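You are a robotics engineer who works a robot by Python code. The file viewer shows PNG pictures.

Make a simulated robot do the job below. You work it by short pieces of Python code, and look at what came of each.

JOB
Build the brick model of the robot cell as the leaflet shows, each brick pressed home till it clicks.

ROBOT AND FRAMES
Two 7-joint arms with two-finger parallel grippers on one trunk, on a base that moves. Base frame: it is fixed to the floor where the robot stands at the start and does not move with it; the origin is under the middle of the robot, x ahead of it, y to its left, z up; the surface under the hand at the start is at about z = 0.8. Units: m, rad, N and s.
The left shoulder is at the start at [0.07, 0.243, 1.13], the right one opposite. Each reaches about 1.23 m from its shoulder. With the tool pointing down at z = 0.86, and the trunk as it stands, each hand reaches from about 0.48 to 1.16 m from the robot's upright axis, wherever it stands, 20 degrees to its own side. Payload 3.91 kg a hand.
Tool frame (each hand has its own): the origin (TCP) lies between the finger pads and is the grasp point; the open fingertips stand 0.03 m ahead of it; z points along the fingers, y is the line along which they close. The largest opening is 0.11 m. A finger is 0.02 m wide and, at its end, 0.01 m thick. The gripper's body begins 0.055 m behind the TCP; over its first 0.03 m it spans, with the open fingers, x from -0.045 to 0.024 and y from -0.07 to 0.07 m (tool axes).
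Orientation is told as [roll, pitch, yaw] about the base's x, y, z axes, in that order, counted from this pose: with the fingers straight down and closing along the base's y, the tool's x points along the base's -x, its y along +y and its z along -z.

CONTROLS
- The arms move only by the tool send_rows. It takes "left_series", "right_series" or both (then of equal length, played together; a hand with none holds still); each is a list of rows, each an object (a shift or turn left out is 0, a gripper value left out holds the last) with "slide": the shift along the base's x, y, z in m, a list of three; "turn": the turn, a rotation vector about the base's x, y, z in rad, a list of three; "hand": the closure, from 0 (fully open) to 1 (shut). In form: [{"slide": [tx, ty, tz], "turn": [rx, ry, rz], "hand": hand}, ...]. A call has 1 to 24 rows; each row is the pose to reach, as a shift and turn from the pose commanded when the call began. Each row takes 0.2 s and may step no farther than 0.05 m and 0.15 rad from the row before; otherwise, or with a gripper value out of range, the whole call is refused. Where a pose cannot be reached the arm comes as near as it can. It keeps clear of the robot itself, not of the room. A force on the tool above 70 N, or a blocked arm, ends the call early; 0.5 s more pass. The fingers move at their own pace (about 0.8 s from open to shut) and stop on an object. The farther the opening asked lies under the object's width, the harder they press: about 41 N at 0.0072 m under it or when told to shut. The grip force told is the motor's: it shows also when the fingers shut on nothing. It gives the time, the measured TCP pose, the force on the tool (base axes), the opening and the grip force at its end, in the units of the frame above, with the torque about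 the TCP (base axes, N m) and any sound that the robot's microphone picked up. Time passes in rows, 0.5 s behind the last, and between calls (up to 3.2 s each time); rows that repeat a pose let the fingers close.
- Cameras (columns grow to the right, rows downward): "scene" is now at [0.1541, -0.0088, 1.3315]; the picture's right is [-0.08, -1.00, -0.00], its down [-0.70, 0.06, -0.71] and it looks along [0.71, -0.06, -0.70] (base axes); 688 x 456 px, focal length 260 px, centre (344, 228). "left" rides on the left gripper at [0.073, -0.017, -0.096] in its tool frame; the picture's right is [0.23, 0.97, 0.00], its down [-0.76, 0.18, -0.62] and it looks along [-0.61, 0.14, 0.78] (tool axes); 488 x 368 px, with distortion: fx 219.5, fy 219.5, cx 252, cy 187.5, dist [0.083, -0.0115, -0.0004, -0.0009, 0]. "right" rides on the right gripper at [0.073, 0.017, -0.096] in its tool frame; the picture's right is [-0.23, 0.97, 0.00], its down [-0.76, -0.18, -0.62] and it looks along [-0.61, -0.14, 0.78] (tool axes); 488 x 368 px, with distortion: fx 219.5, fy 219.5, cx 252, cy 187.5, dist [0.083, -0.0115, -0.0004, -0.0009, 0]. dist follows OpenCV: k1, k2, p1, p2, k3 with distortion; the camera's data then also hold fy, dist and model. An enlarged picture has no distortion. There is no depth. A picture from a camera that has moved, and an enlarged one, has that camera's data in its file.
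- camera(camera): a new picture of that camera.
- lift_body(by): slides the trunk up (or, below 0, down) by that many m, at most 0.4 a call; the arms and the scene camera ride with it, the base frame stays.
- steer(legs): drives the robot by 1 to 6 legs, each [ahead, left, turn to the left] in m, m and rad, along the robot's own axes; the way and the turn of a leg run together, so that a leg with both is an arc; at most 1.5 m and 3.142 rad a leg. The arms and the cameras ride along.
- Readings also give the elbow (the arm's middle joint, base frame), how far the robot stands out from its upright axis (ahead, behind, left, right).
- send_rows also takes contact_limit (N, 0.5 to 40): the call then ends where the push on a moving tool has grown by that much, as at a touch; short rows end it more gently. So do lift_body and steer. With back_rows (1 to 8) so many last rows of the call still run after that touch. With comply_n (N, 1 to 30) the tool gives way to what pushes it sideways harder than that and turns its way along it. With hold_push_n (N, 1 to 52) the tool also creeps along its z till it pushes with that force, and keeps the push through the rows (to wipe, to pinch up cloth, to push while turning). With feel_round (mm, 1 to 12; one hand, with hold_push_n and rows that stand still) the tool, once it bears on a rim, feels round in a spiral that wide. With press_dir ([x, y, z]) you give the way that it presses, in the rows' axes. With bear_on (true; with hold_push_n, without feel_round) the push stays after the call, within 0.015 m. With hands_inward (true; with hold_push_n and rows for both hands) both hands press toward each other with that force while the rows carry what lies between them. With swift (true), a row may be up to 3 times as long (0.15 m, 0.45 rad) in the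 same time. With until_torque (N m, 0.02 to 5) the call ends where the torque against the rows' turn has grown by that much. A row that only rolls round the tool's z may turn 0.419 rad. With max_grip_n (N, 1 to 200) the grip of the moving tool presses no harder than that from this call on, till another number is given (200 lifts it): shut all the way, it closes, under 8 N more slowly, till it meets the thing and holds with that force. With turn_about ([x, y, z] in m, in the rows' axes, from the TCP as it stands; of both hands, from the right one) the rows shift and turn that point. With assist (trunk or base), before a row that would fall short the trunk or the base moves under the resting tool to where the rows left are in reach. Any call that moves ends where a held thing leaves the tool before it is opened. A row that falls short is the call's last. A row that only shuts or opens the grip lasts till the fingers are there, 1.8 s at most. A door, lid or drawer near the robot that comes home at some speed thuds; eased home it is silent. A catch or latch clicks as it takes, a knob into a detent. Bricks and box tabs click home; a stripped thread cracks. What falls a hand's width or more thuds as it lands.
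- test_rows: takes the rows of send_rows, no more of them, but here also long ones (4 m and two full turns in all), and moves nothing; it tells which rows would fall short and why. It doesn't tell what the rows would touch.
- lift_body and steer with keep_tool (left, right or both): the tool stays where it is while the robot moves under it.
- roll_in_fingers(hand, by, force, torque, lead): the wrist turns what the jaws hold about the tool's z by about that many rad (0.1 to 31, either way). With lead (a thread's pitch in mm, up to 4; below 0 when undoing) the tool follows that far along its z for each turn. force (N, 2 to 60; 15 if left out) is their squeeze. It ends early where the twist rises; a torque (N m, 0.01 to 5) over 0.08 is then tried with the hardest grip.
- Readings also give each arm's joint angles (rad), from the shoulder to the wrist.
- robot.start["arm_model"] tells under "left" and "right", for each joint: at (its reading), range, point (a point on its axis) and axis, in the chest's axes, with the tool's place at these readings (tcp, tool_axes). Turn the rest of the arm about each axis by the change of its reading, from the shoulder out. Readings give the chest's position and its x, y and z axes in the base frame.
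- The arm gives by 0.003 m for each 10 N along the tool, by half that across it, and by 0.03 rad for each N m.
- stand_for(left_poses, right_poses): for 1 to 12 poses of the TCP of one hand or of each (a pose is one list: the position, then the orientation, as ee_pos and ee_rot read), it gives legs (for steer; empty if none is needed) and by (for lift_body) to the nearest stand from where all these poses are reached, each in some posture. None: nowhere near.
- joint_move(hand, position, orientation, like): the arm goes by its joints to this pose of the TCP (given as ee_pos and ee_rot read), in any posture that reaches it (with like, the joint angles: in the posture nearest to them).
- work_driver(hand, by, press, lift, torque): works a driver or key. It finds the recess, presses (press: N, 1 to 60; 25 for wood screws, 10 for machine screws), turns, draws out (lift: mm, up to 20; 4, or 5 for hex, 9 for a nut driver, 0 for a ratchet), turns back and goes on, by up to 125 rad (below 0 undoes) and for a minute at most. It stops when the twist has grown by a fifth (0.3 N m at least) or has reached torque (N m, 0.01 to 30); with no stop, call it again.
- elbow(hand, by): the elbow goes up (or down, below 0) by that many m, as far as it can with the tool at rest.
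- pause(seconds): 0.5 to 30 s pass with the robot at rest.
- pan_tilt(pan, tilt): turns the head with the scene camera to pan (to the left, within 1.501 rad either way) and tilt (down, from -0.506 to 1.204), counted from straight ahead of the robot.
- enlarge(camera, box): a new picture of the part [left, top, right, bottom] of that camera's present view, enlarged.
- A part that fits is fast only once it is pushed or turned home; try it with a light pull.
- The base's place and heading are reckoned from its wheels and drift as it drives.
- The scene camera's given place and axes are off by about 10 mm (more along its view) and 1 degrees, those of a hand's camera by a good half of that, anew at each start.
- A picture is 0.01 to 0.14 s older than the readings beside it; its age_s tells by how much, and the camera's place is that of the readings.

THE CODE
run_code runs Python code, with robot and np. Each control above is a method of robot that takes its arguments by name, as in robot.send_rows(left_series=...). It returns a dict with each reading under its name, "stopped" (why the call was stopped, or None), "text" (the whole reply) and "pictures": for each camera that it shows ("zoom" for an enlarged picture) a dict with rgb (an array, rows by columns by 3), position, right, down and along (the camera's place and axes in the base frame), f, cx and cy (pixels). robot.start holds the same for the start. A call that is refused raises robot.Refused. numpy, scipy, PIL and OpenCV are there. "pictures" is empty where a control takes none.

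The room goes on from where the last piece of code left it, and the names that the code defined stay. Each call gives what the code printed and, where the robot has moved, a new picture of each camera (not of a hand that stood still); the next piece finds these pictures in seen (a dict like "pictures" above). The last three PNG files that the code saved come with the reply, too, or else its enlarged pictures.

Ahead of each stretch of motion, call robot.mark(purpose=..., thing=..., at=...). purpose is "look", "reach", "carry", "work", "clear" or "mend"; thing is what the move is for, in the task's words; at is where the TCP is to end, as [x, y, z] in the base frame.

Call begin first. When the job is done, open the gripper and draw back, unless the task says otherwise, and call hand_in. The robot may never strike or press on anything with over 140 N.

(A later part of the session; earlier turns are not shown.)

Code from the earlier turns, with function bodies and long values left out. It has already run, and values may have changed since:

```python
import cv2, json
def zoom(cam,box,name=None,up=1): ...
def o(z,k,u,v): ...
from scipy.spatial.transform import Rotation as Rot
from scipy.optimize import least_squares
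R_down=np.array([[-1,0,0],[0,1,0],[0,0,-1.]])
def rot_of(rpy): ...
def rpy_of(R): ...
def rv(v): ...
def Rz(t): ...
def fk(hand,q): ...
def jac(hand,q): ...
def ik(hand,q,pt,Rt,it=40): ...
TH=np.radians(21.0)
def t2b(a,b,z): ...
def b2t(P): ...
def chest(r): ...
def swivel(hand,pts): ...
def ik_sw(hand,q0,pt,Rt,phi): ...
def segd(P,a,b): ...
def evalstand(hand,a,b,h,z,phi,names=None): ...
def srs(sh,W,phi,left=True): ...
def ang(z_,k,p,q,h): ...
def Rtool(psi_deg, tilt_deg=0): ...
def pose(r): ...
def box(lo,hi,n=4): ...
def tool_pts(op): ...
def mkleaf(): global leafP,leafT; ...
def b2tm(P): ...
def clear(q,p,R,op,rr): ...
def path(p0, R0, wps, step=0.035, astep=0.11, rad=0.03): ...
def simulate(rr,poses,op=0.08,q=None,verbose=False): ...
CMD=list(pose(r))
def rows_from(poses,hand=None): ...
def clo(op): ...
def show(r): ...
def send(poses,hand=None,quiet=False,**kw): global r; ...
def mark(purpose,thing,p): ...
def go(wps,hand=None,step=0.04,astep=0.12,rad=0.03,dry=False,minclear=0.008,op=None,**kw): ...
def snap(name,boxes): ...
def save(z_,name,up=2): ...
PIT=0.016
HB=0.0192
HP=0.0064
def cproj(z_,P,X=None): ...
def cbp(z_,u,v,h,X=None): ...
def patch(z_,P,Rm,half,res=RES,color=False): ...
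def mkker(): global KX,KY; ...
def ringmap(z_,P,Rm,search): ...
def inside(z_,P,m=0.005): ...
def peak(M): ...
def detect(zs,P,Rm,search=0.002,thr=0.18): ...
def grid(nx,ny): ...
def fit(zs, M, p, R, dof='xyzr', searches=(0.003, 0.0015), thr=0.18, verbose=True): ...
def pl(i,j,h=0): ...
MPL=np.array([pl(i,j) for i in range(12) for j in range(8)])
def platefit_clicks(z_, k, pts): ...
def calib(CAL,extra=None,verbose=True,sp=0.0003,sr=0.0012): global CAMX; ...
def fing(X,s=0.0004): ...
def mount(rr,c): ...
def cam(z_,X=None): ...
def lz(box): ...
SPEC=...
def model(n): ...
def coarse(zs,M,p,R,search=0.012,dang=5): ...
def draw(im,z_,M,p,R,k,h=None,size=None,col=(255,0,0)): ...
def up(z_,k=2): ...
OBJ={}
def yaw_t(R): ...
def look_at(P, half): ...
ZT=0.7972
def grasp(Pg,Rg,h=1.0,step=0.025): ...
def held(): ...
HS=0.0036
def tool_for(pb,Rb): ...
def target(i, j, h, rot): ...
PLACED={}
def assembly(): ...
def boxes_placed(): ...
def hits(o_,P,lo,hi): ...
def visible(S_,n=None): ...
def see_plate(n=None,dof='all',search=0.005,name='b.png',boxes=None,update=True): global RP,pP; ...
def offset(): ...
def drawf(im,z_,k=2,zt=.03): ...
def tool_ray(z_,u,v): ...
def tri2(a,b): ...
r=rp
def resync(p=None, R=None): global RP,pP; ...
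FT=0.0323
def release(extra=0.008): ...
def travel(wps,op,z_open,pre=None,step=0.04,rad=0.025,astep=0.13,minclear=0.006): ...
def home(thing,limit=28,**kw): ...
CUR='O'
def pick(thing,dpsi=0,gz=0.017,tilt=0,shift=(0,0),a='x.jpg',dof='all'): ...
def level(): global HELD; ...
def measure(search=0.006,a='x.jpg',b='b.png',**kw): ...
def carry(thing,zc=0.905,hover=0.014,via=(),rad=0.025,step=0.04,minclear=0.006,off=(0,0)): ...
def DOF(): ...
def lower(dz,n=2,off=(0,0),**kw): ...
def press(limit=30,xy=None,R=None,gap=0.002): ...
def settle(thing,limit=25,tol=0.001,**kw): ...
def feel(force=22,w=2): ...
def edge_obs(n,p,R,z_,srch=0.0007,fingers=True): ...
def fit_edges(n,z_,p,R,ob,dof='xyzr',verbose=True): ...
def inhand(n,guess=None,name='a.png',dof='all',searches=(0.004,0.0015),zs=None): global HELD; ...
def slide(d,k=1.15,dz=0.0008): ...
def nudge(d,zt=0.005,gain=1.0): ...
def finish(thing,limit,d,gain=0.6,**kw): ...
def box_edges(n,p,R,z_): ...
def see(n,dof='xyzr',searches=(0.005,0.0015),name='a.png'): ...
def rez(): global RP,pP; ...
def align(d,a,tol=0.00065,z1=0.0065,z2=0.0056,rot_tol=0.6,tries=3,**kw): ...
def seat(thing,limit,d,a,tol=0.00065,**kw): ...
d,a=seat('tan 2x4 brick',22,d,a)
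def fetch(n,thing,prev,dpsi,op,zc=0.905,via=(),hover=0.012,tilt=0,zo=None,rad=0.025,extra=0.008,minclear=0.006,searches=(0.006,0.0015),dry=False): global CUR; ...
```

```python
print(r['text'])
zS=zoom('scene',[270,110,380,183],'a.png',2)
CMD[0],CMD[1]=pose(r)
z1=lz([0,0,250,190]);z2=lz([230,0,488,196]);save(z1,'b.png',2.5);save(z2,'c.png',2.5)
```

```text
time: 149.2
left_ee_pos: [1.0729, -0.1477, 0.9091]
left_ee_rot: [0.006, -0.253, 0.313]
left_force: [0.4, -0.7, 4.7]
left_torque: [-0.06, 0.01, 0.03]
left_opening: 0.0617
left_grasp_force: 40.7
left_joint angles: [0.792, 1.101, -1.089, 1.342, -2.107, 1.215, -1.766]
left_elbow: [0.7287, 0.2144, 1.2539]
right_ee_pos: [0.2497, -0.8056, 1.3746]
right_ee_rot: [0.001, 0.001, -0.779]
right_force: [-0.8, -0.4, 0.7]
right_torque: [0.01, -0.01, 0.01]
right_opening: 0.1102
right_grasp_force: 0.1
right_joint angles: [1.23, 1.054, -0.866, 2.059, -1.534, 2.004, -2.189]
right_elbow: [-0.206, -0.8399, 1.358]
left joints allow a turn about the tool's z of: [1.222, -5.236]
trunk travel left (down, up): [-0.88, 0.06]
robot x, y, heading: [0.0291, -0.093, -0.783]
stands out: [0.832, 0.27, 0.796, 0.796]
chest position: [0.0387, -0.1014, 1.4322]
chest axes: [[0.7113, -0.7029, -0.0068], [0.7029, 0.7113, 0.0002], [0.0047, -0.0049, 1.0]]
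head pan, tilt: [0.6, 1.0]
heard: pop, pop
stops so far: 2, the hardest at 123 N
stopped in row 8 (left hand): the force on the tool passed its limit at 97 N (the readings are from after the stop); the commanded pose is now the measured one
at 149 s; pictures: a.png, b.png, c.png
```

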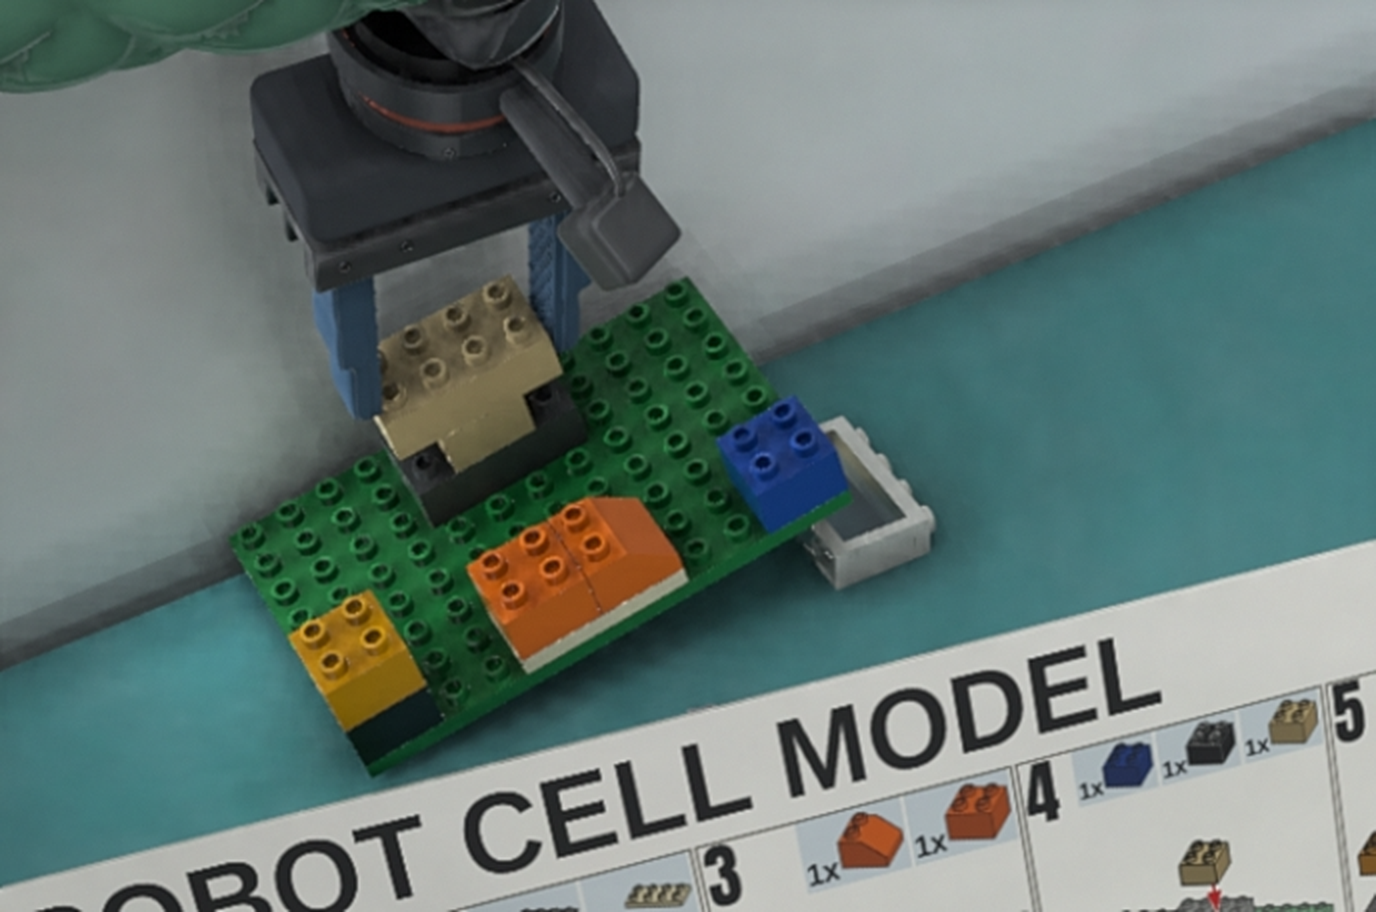

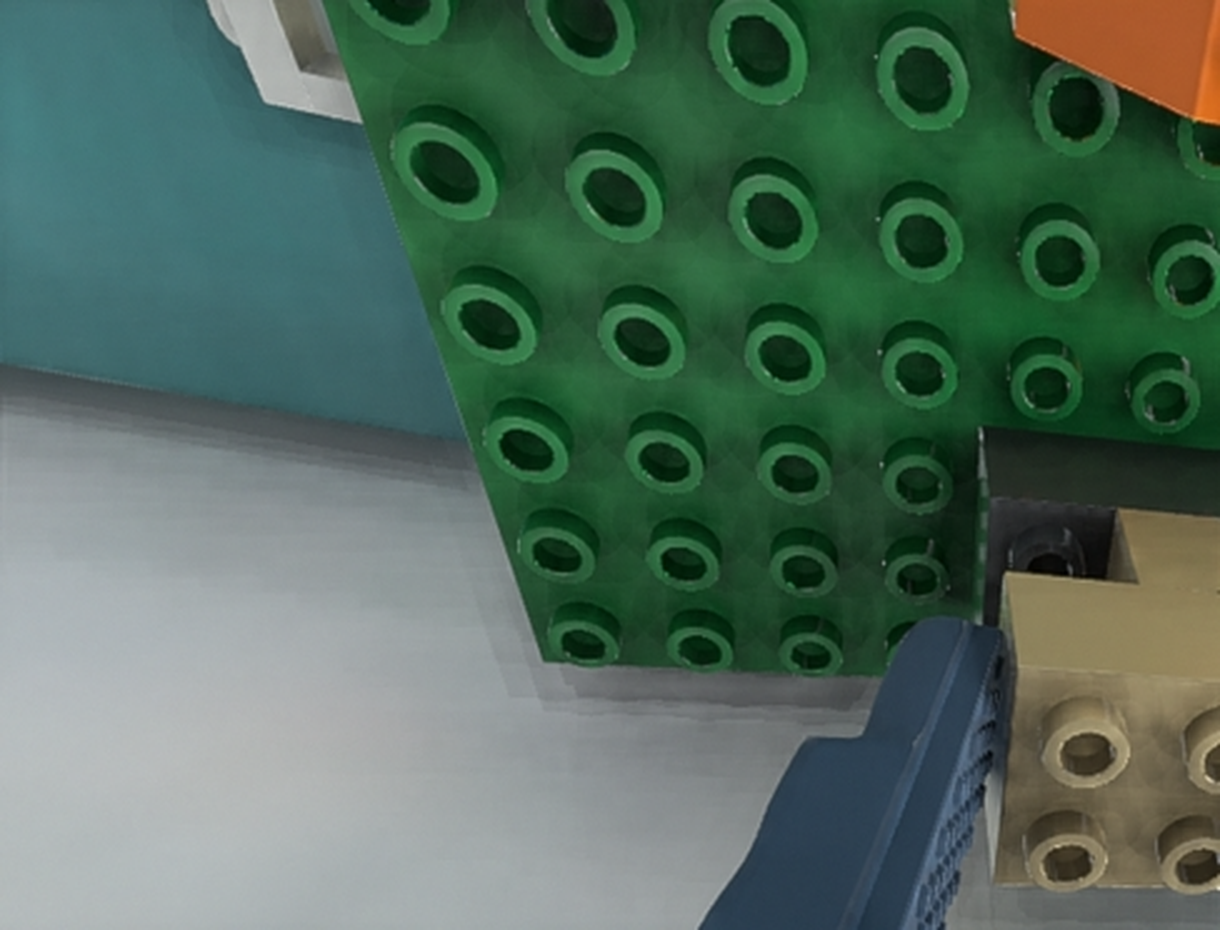

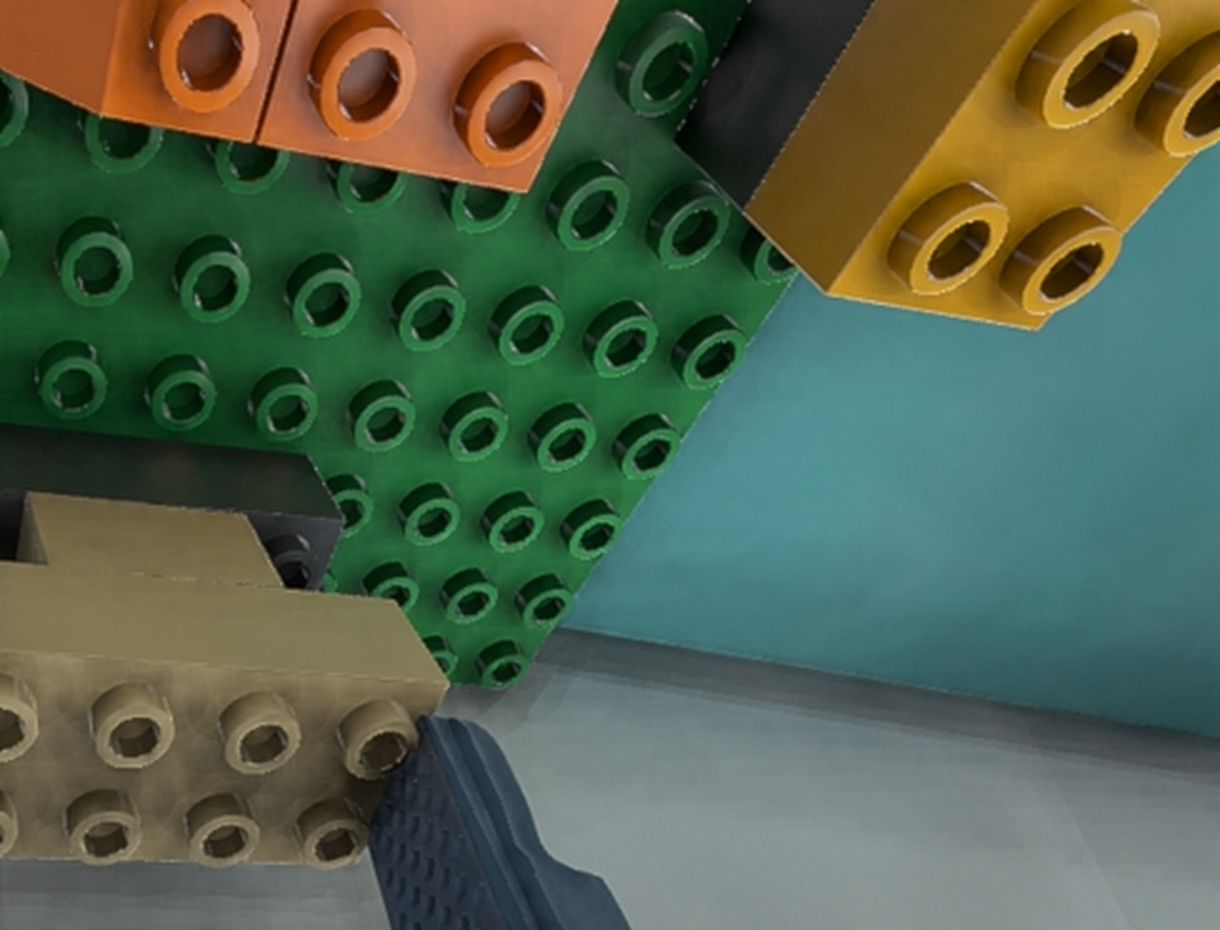

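```python
def pnp(items,p,R):
    def f(x): return np.concatenate([cproj(z_,p+x[:3]+rv(x[3:])@R@m)[0]-uv for m,z_,uv in items])
    s=least_squares(f,np.zeros(6),x_scale=[1e-3]*3+[1e-2]*3);print('pnp',np.abs(s.fun).max());return p+s.x[:3],rv(s.x[3:])@R
it=[(pl(11,7),z1,np.array([585,640])/2.5),(pl(9,7),z1,np.array([810,650])/2.5),(pl(11,3),z1,np.array([447,168])/2.5),(pl(8,3),z1,np.array([920,240])/2.5),(pl(0,7),z2,np.array([502,665])/2.5),(pl(0,3),z2,np.array([712,358])/2.5)]
pP,RP=pnp(it,t2b(.58,-.41,.83),Rz(TH))
zs=[lz(b) for b in [[60,0,200,106],[80,60,220,166],[170,0,310,106],[270,0,410,106],[280,60,400,151],[370,0,488,90],[195,85,330,187]]]
Sv=visible(assembly());Sp=Sv[np.abs(Sv[:,2])<1e-6]
pP,RP,ob=fit(zs,Sp,pP,RP,'all',(0.003,0.0012))
print('corners (underside)',[(b2t(pP+RP@pl(i,j,-HP-.0044))*1e3).round(1) for i,j in[(-.5,-.5),(11.5,-.5),(11.5,7.5),(-.5,7.5)]])
for n in('T4','Y','O','SL','K3'):
    i,j,h,rot=PLACED[n];M=model(n);p,R=pP+RP@pl(i,j,h),RP@Rz(np.radians(rot));out=[]
    for m in M:
        dd=detect(zs,p+R@m,R,0.0025,0.3)
        if dd:
            c,A=cam(dd[0]);dv=A@[(dd[1][0]-dd[0]['cx'])/dd[0]['f'],(dd[1][1]-dd[0]['cy'])/dd[0]['f'],1]
            W=c+dv*((p-c)@R[:,2])/(dv@R[:,2]);out.append((RP.T@(W-p-R@m)*1e3)[:2].round(2).tolist())
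    print(n,out)
i,j,h,rot=PLACED['T4'];p,R=pP+RP@pl(i,j,h),RP@Rz(np.radians(rot))
print('T4 in tool',CMD[1].T@(p-CMD[0])*1e3,np.degrees(Rot.from_matrix(CMD[1].T@RP@R_down).as_euler('xyz')))
z_=zs[-1];im=up(z_,3)
for n in('T4','T1','K3'):
    i,j,h,rot=PLACED[n];draw(im,z_,model(n) if n!='T1' else [],pP+RP@pl(i,j,h),RP@Rz(np.radians(rot)),3,HB,SPEC[n][:2])
save(im,'a.png',1);save(z_,'b.png',3)
zoom('scene',[293,125,328,160],'c.png',2)
```

```text
pnp 0.717896484160562
  n 47/47/53 med 0.042 sc 0.72 tab [ 589.7737 -414.8011  830.3651] rpy [-12.63  -0.74  -3.29]
corners (underside) [array([ 531.5, -320. ,  798. ]), array([ 520.2, -507. ,  840. ]), array([ 648. , -514.4,  841.6]), array([ 659.3, -327.3,  799.7])]
T4 []
Y [[0.16, -0.01], [0.16, -0.02]]
O [[0.03, 0.03], [0.03, 0.03]]
SL []
K3 [[-1.78, 0.34]]
T4 in tool [-10.1289   3.3497  25.489 ] [13.0421 13.7585  0.3189]
at 149 s; pictures: a.png, b.png, c.png
```

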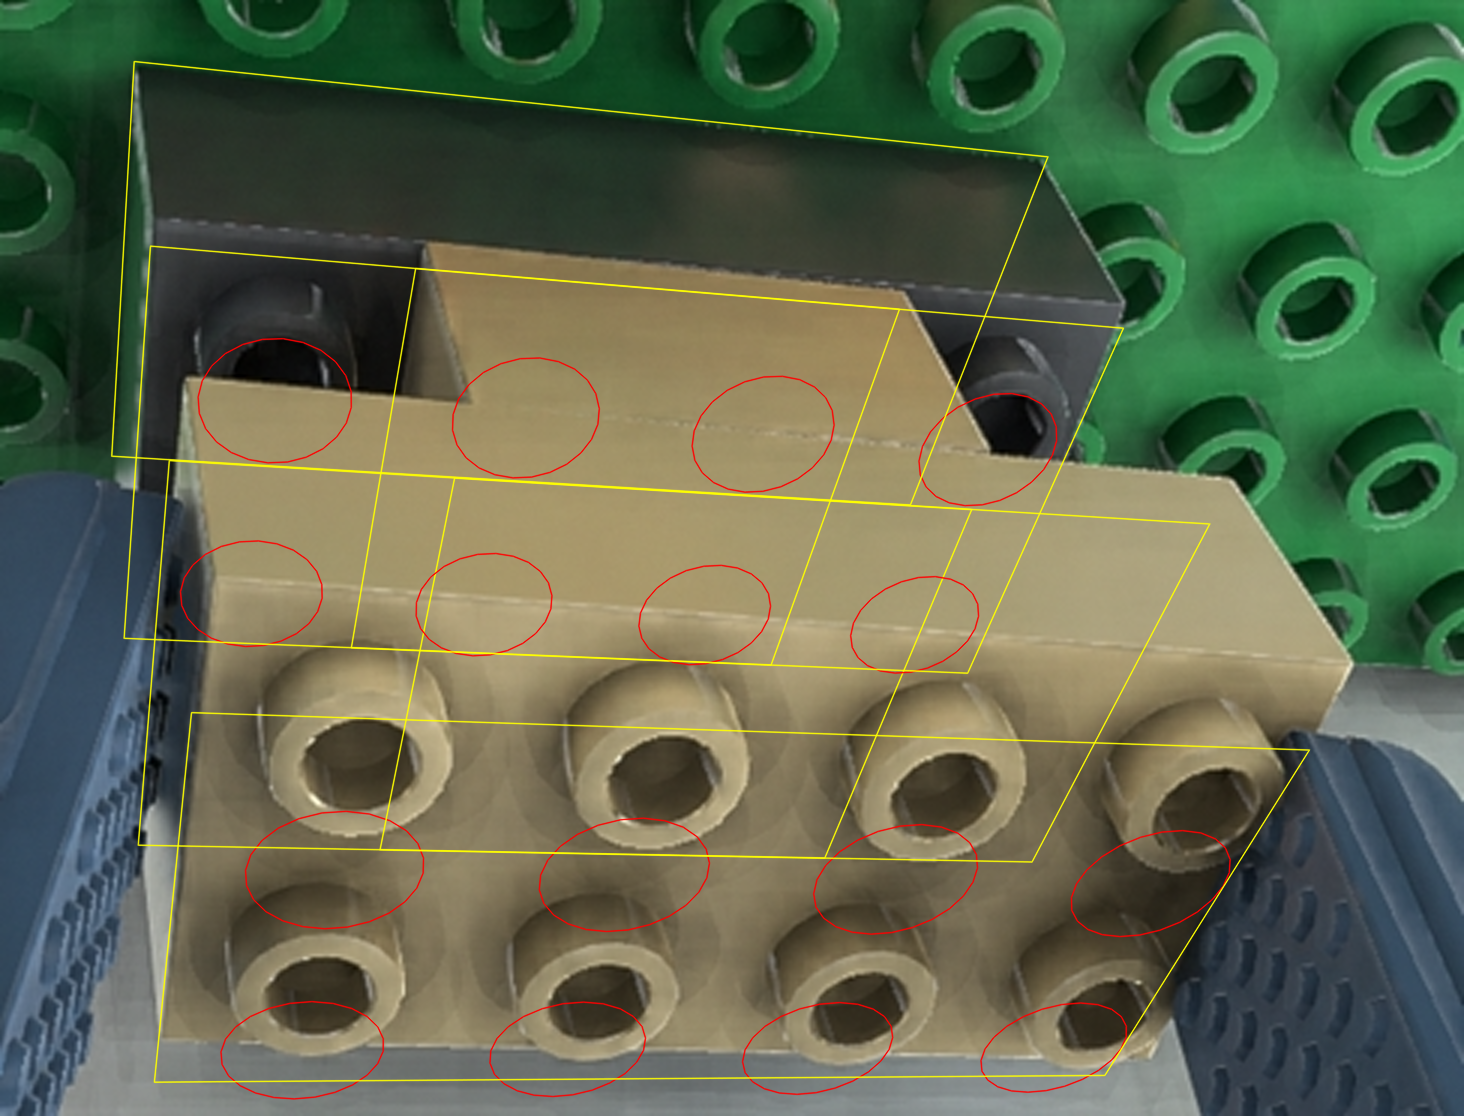

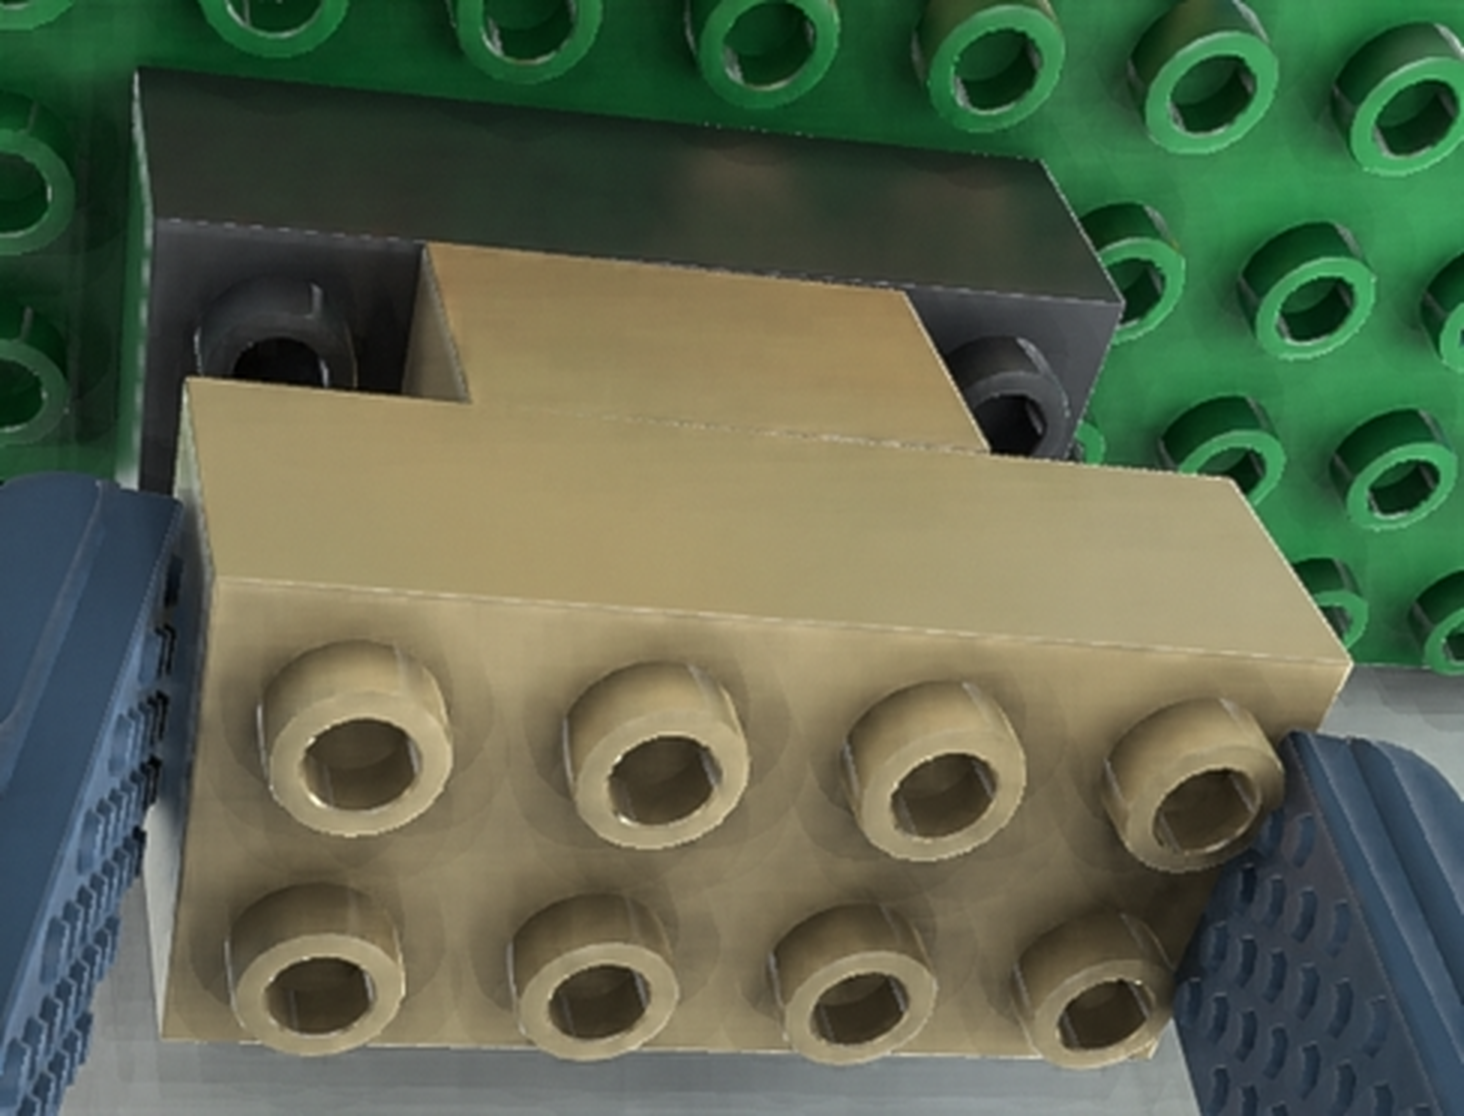

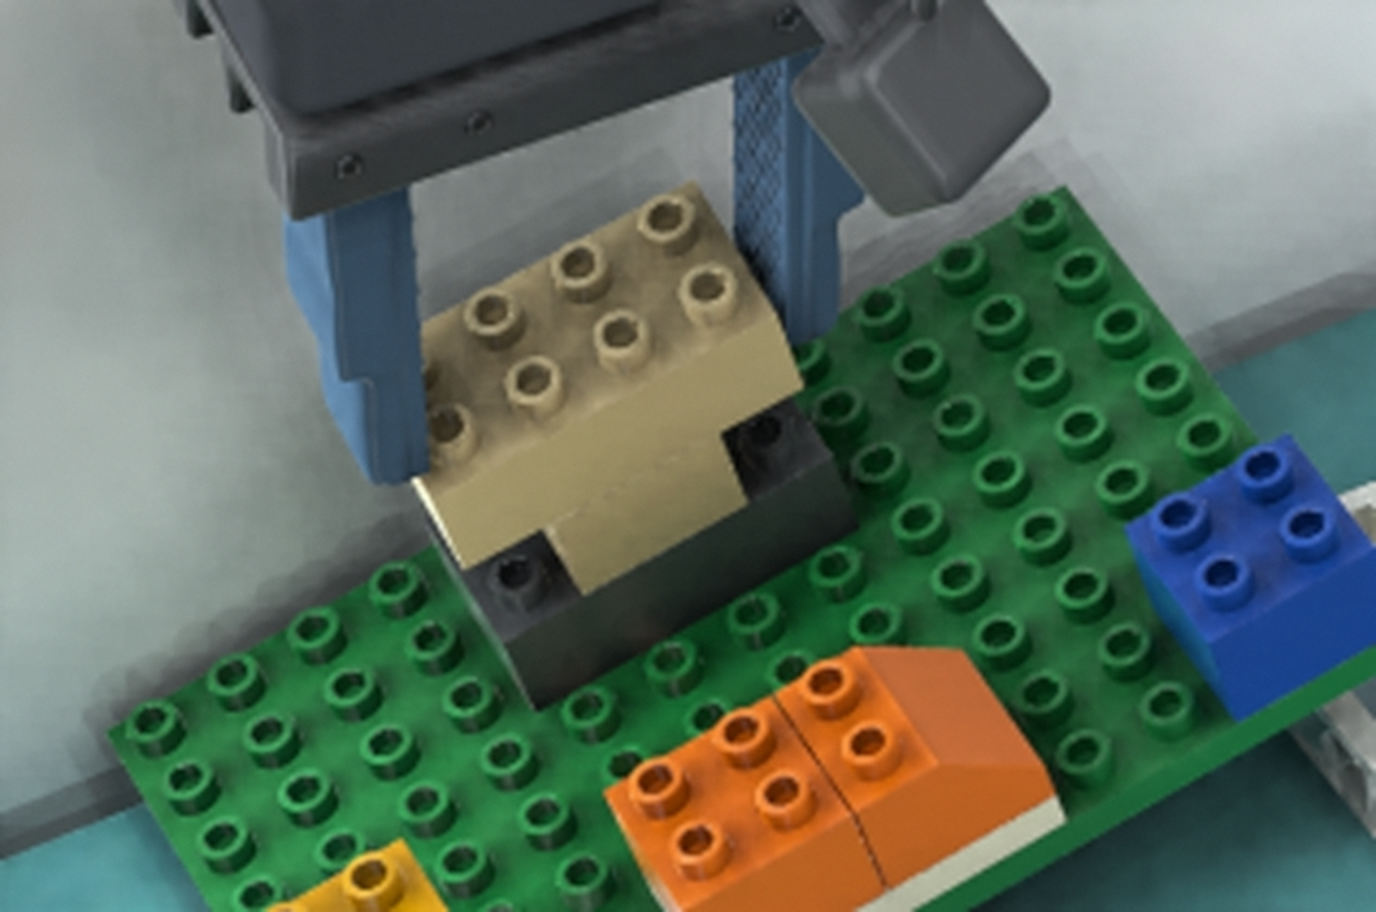

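```python
z_=zs[-1];M=model('T4');i,j,h,rot=PLACED['T4'];p,R=pP+RP@pl(i,j,h),RP@Rz(np.radians(rot))
cl=[(355,765),(660,775),(945,790),(1195,800),(318,995),(595,1000),(858,1005),(1100,1012)]
it=[(np.array([(1.5-k%4)*PIT,(k//4-.5)*PIT,0]),z_,np.array(c)/3) for k,c in enumerate(cl)]
p4,R4=pnp(it,p,R);p4,R4,ob=fit([z_],M,p4,R4,'all',(0.002,0.0012))
print('T4 vs home: mm',RP.T@(p4-p)*1e3,'deg',np.degrees(RP.T@Rot.from_matrix(R4@R.T).as_rotvec()))
im=up(z_,3)
for n,dz in(('T4',0),('T1',HB),('K3',2*HB)): draw(im,z_,[],p4-R4@[0,0,dz],R4,3,HB,SPEC[n][:2])
save(im,'a.png',1)
mark('mend','brick model',CMD[0]+[0,0,.002])
p0,R0=CMD[0].copy(),CMD[1].copy()
send([(p0+[0,0,.0015],R0)]*2)
```

```text
pnp 1.8647355386153777
  n 8/8/8 med 0.022 sc 0.71 tab [ 613.8014 -403.2268  888.4526] rpy [ 10.12 -12.51 -95.46]
T4 vs home: mm [-7.9333 -0.011   1.6136] deg [-0.066  -8.9307 -1.9557]
t 149.8 stop None tab [ 0.6059 -0.4056  0.9087] rpy [  0.29 -14.27  -3.07] err mm [ 0.1  1.2 -1.9] [-0.12  0.2  -0.01] 
  F [-1.1, -0.5, 2.2] T [-0.18, 0.08, 0.07] op 0.0617 gf 41.2 sw -1.0 chest z 1.4333 clear [0.14  0.25  0.009]
  > left joints allow a turn about the tool's z of: [1.222, -5.236]
  > stops so far: 2, the hardest at 123 N
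at 150 s; pictures: scene, a.png
```

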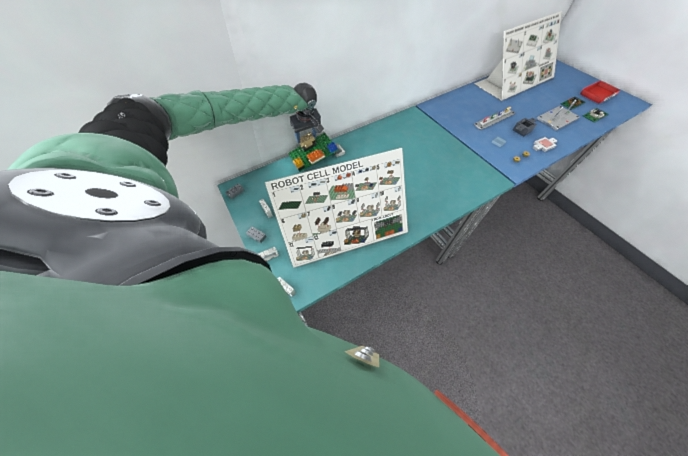

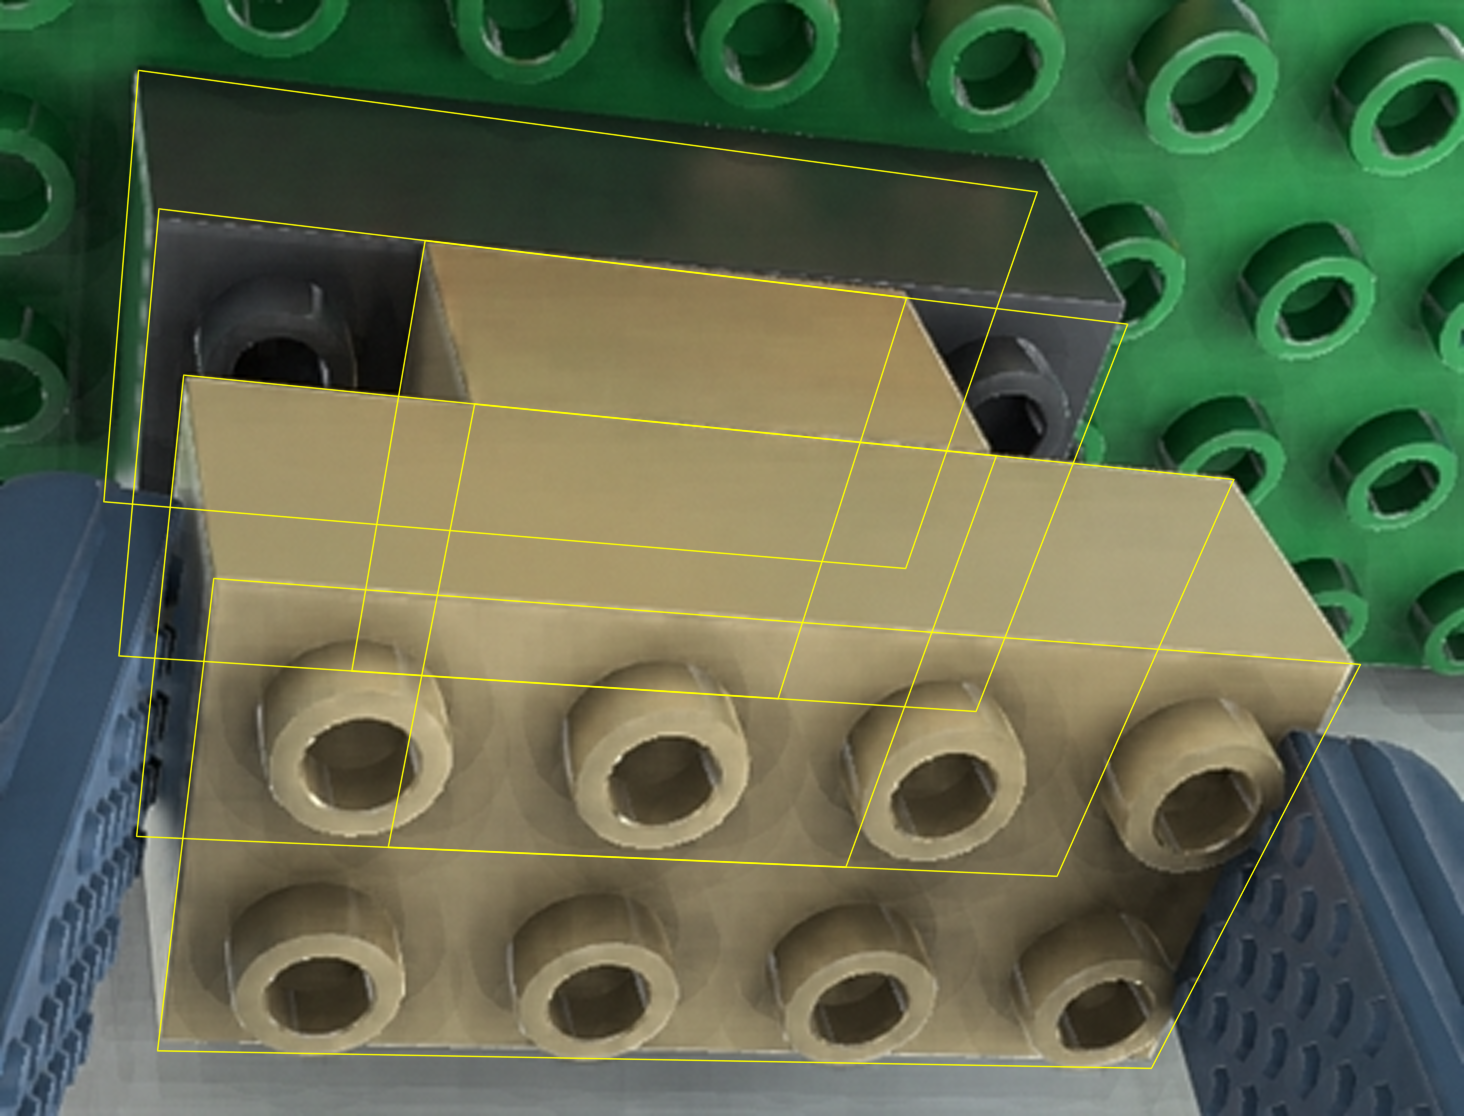

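```python
p0,R0=CMD[0].copy(),CMD[1].copy()
send([(p0,R0)]*4,[clo(.070),clo(.078),clo(.088),clo(.098)])
zS=zoom('scene',[270,110,380,183],'a.png',2)
```

```text
t 151.8 stop None tab [ 0.6077 -0.4028  0.9078] rpy [  0.74 -14.04  -3.18] err mm [ 0.8  4.4 -2.8] [ 0.23  0.56 -0.02] 
  F [0.0, -0.3, -0.3] T [-0.03, -0.01, -0.01] op 0.0984 gf 0.1 sw -1.0 chest z 1.4319 clear [0.14  0.251 0.007]
  > left_mean force: [-0.32, -0.19, 0.42]
  > left joints allow a turn about the tool's z of: [1.222, -5.236]
  > stops so far: 2, the hardest at 123 N
at 152 s; pictures: scene, left, a.png
```

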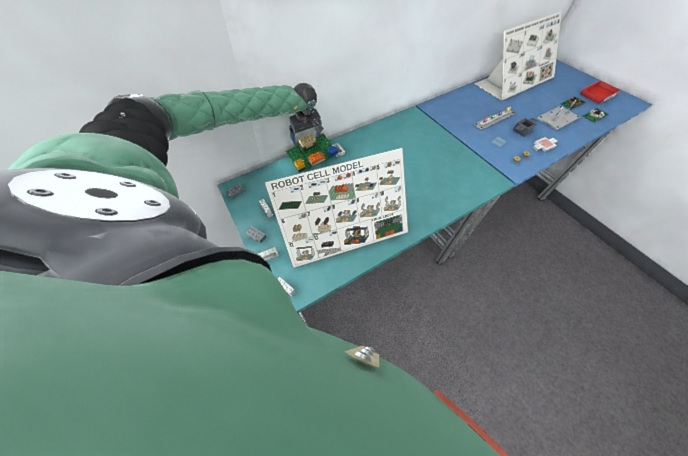

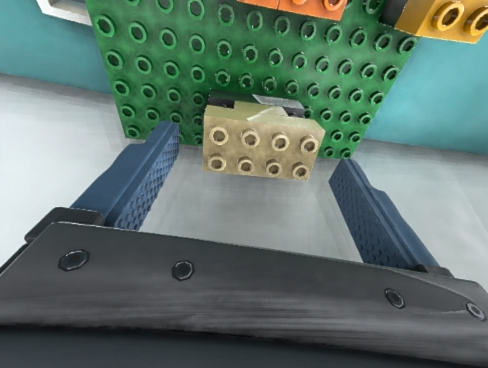

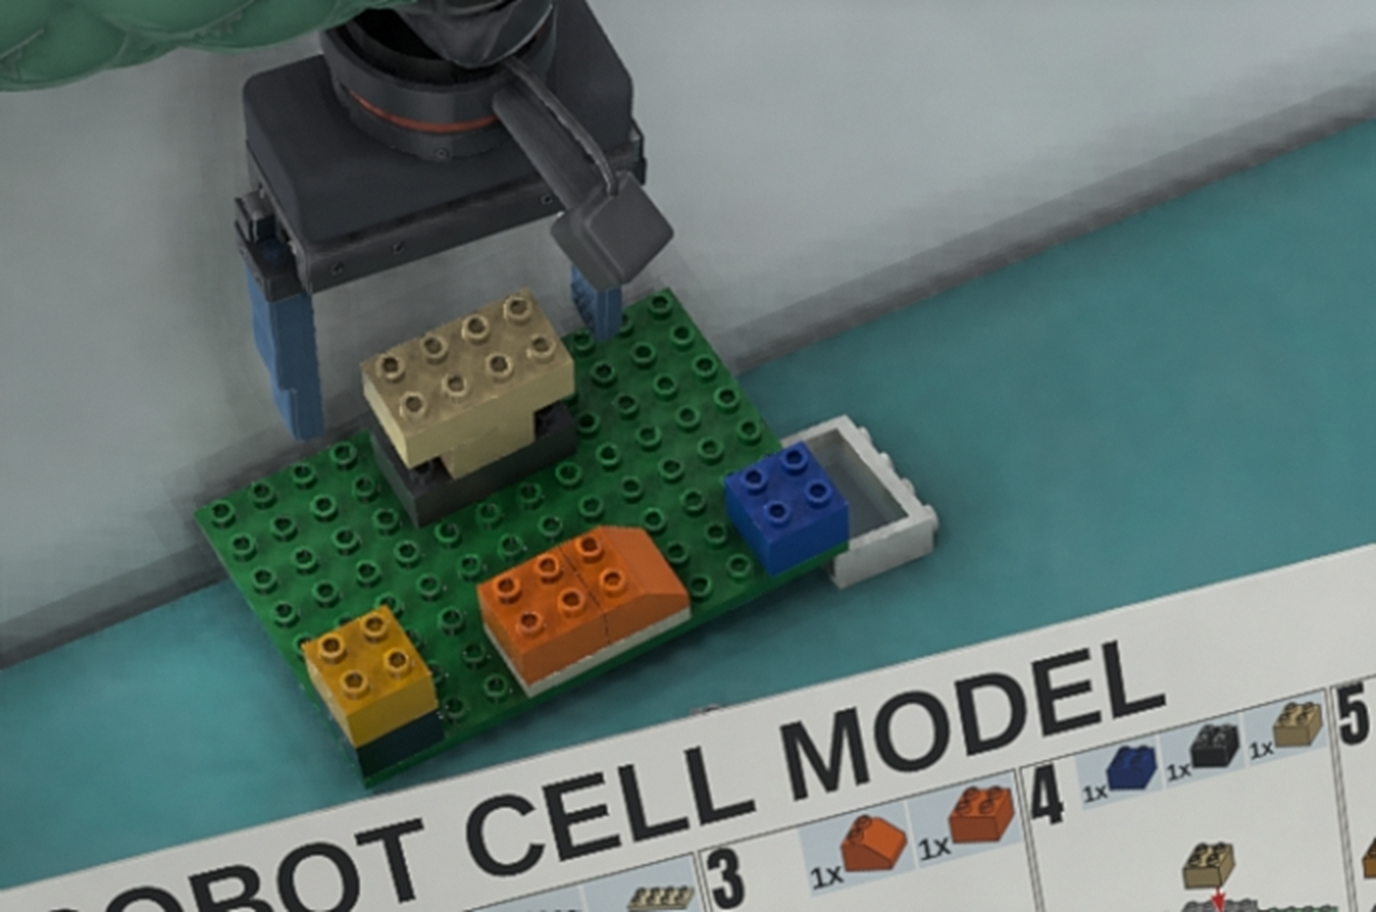

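```python
z1=lz([60,0,260,152]);z2=lz([240,0,440,152]);z3_=lz([190,80,335,190])
save(np.hstack([up(z1,1.5) if False else cv2.resize(z1['rgb'],None,fx=2,fy=2,interpolation=cv2.INTER_CUBIC),up(z2,2)]),'a.png',1);save(z3_,'b.png',3)
```

```text
at 152 s; pictures: a.png, b.png
```

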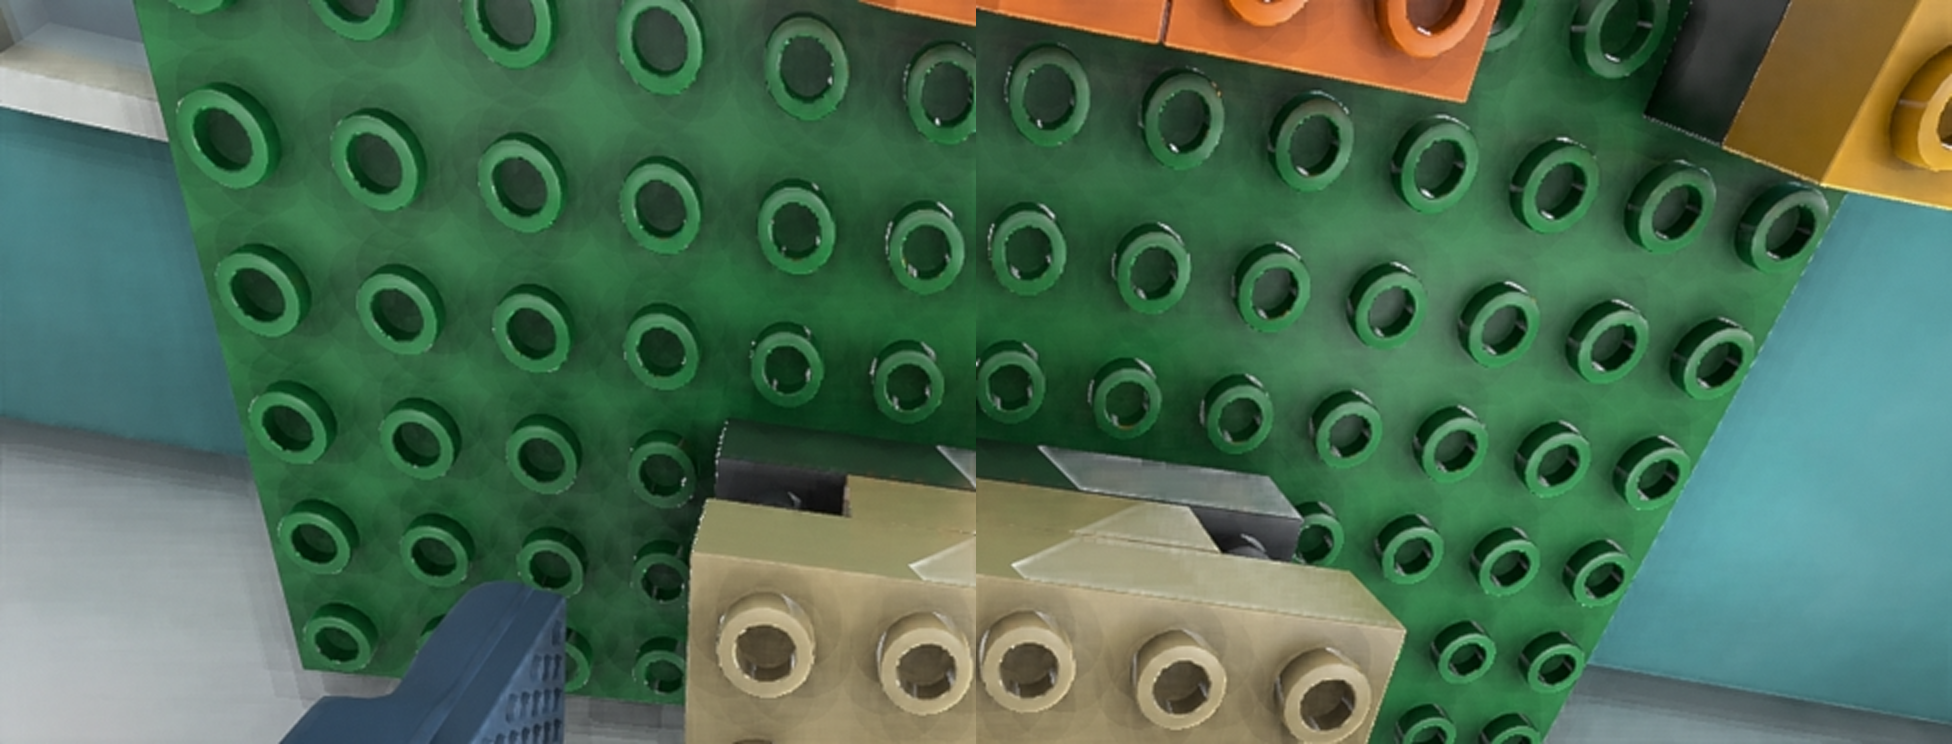

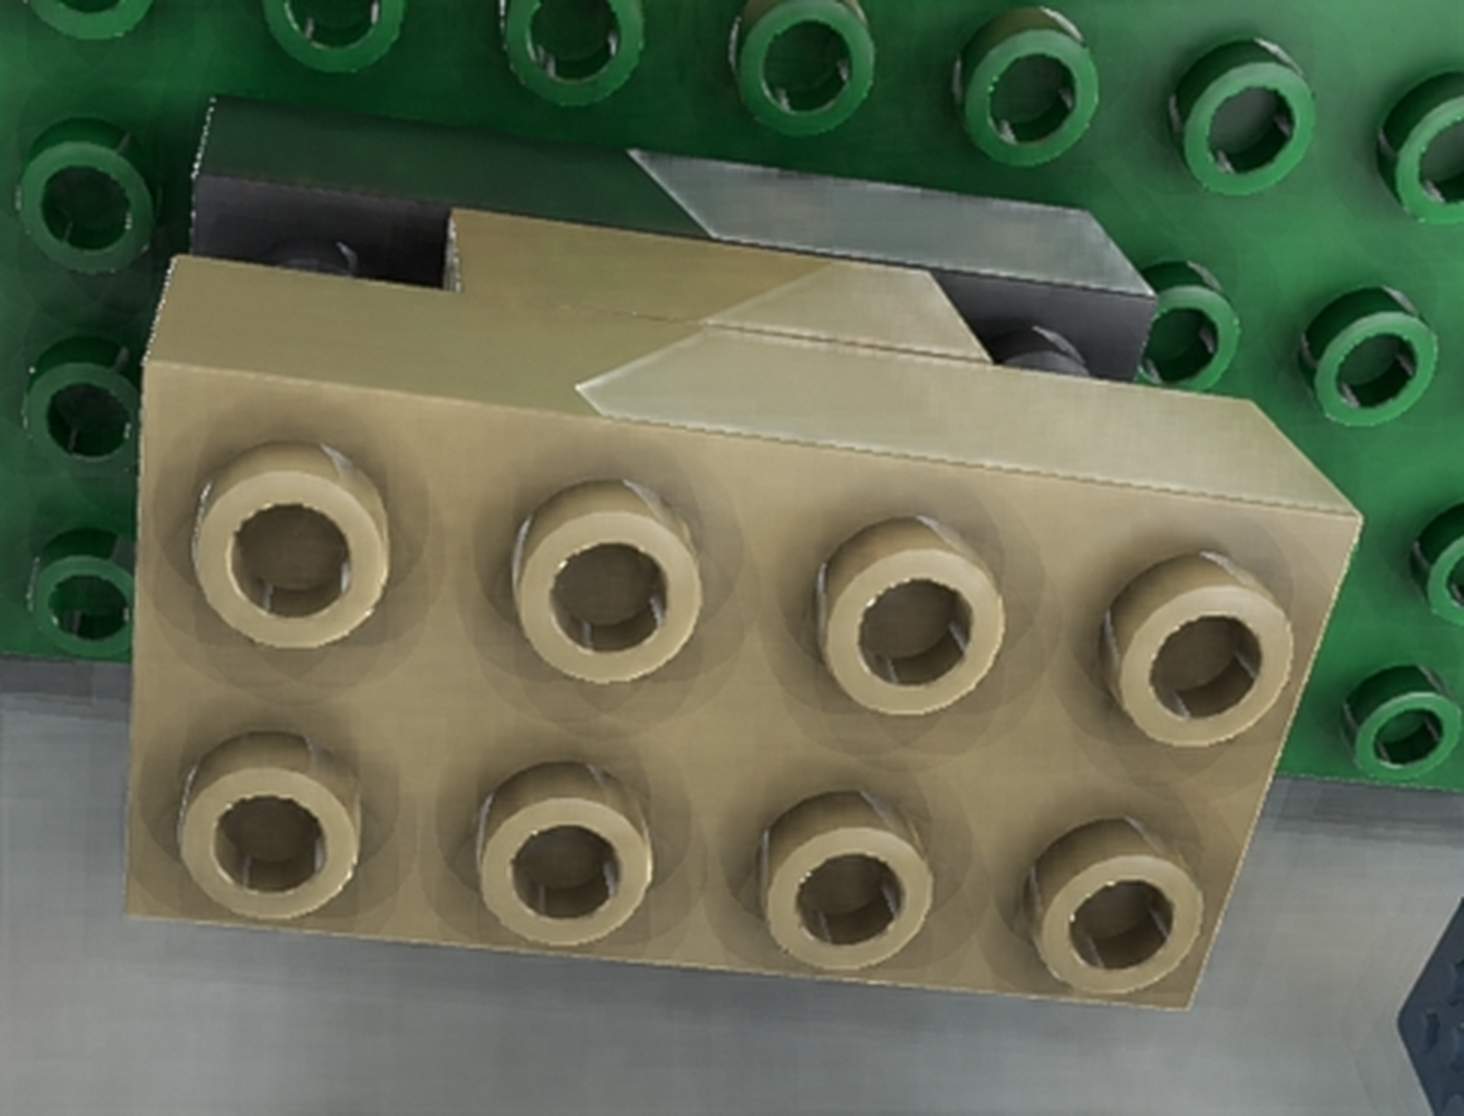

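```python
it=[(pl(11,7),z1,np.array([340,636])/2),(pl(11,3),z1,np.array([224,137])/2),(pl(8,3),z1,np.array([658,208])/2),(pl(8,5),z1,np.array([660,472])/2),(pl(0,2),z2,np.array([1785-976,232])/2),(pl(0,6),z2,np.array([1555-976,664])/2)]
pP,RP=pnp(it,pP,RP)
zs=[z1,z2,z3_];Sp=MPL
pP,RP,ob=fit(zs,Sp,pP,RP,'all',(0.002,0.0012),thr=0.35)
def corners(): print('corners (underside)',[(b2t(pP+RP@pl(i,j,-HP-.0044))*1e3).round(1) for i,j in[(-.5,-.5),(11.5,-.5),(11.5,7.5),(-.5,7.5)]])
corners()
i,j,h,rot=PLACED['T4'];p,R=pP+RP@pl(i,j,h),RP@Rz(np.radians(rot))
cl=[(290,558),(608,596),(913,630),(1203,662),(268,841),(563,871),(848,897),(1121,921)]
it=[(np.array([(1.5-k%4)*PIT,(k//4-.5)*PIT,0]),z3_,np.array(c)/3) for k,c in enumerate(cl)]
p4,R4=pnp(it,p,R);p4,R4,ob=fit([z3_],model('T4'),p4,R4,'all',(0.002,0.0012))
print('T4 vs home: mm',RP.T@(p4-p)*1e3,'deg',np.degrees(RP.T@Rot.from_matrix(R4@R.T).as_rotvec()),'tilt from vertical',np.degrees(np.arccos(R4[2,2])))
print('T4 in tool',CMD[1].T@(p4-CMD[0])*1e3)
```

```text
pnp 1.5322416555388259
  n 49/49/96 med 0.079 sc 0.68 tab [ 587.1148 -413.3233  831.4426] rpy [ -5.31 -11.27   0.43]
corners (underside) [array([ 527.5, -319.2,  799.7]), array([ 525.4, -510.4,  817.1]), array([ 651. , -509.4,  842.1]), array([ 653. , -318.2,  824.7])]
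pnp 0.4055338191469673
  n 8/8/8 med 0.010 sc 0.79 tab [ 599.28   -407.7827  894.0055] rpy [ 19.8   -4.86 -91.31]
T4 vs home: mm [-7.8064 -0.0348  1.6239] deg [ 0.1517 -8.4212 -0.7572] tilt from vertical 20.36076267531072
T4 in tool [ 9.9888 -1.5372 14.5487]
at 152 s; pictures: none, as the robot has not moved
```

```python
def travel(wps,op,z_open,pre=None,step=0.04,rad=0.025,astep=0.13,minclear=0.006,**kw):
    pp=path(*CMD,wps,step=step,astep=astep,rad=rad)
    q,o_=simulate(r,pp,op=max(op or 0,r['left_opening'])); print('sim',len(pp),{k:float(v) for k,v in o_.items()})
    assert min(o_['arm'],o_['grip'],o_['wall'])>=minclear,'too close'
    hs=[None]*len(pp)
    if op is not None:
        k=next(i for i,(p,R) in enumerate(pp) if p[2]>=z_open)+3   # the arm follows late: wait three rows more
        assert k<len(pp)+1
        if k>=len(pp): pp.append(pp[-1]);hs.append(None)
        hs[k:]=[clo(op)]*(len(pp)-k)
    send(pp,hs,**kw)
    assert not r['stopped']
Rg=RP@Rz(np.pi/2)@R_down; top=pP+RP@pl(5.5,0.5,HP+HB); nrm=RP[:,2]
Ph=top+nrm*(FT+0.014)
p0,R0=CMD[0].copy(),CMD[1].copy()
mark('mend','brick model',top+nrm*.017)
Rm=rv(Rot.from_matrix(Rg@R0.T).as_rotvec()*.45)@R0
travel([(p0-R0[:,2]*0.05,R0),(t2b(.535,-.408,.962),Rm),(Ph+nrm*.035,Rg),(Ph,Rg)],0.046,p0[2]+.042,rad=.015,step=.03,minclear=0.002)
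zs=[lz(b) for b in [[90,0,290,152],[240,0,440,152],[60,80,240,217],[280,90,460,227]]]
Sv=visible(assembly());Sv=Sv[Sv[:,2]<0.04]
p_,R_,s=coarse(zs,Sv,pP,RP,0.006,1.5);pP,RP,ob=fit(zs,Sv,p_,R_,'all',(0.002,0.0012));corners()
zf=lz([40,0,460,240]);im=up(zf,2);draw(im,zf,np.array([o_[0] for o_ in ob]),pP,RP,2);save(im,'a.png',1)
```

```text
sim 16 {'arm': 0.095, 'grip': 0.203, 'wall': 0.014, 'jl': 0.69, 'sw': -5.0, 'err': 0.0}
t 155.6 stop None tab [ 0.5264 -0.4022  0.8895] rpy [-11.12   5.27  89.01] err mm [-1.4  4.8 -2.8] [-0.12  0.16 -0.39] 
  F [0.5, 0.4, 0.7] T [0.0, 0.03, 0.01] op 0.046 gf 0.1 sw -5.0 chest z 1.4317 clear [0.096 0.22  0.075]
  > left joints allow a turn about the tool's z of: [2.967, -3.665]
  > stops so far: 2, the hardest at 123 N
  n 27/31/59 med 0.082 sc 0.59 tab [ 585.778  -413.7944  831.2317] rpy [ -4.65 -10.97   0.73]
corners (underside) [array([ 525.3, -319.8,  800.8]), array([ 524.8, -511.1,  816.1]), array([ 650.4, -509.5,  840.5]), array([ 650.9, -318.1,  825.2])]
at 156 s; pictures: scene, left, a.png
```

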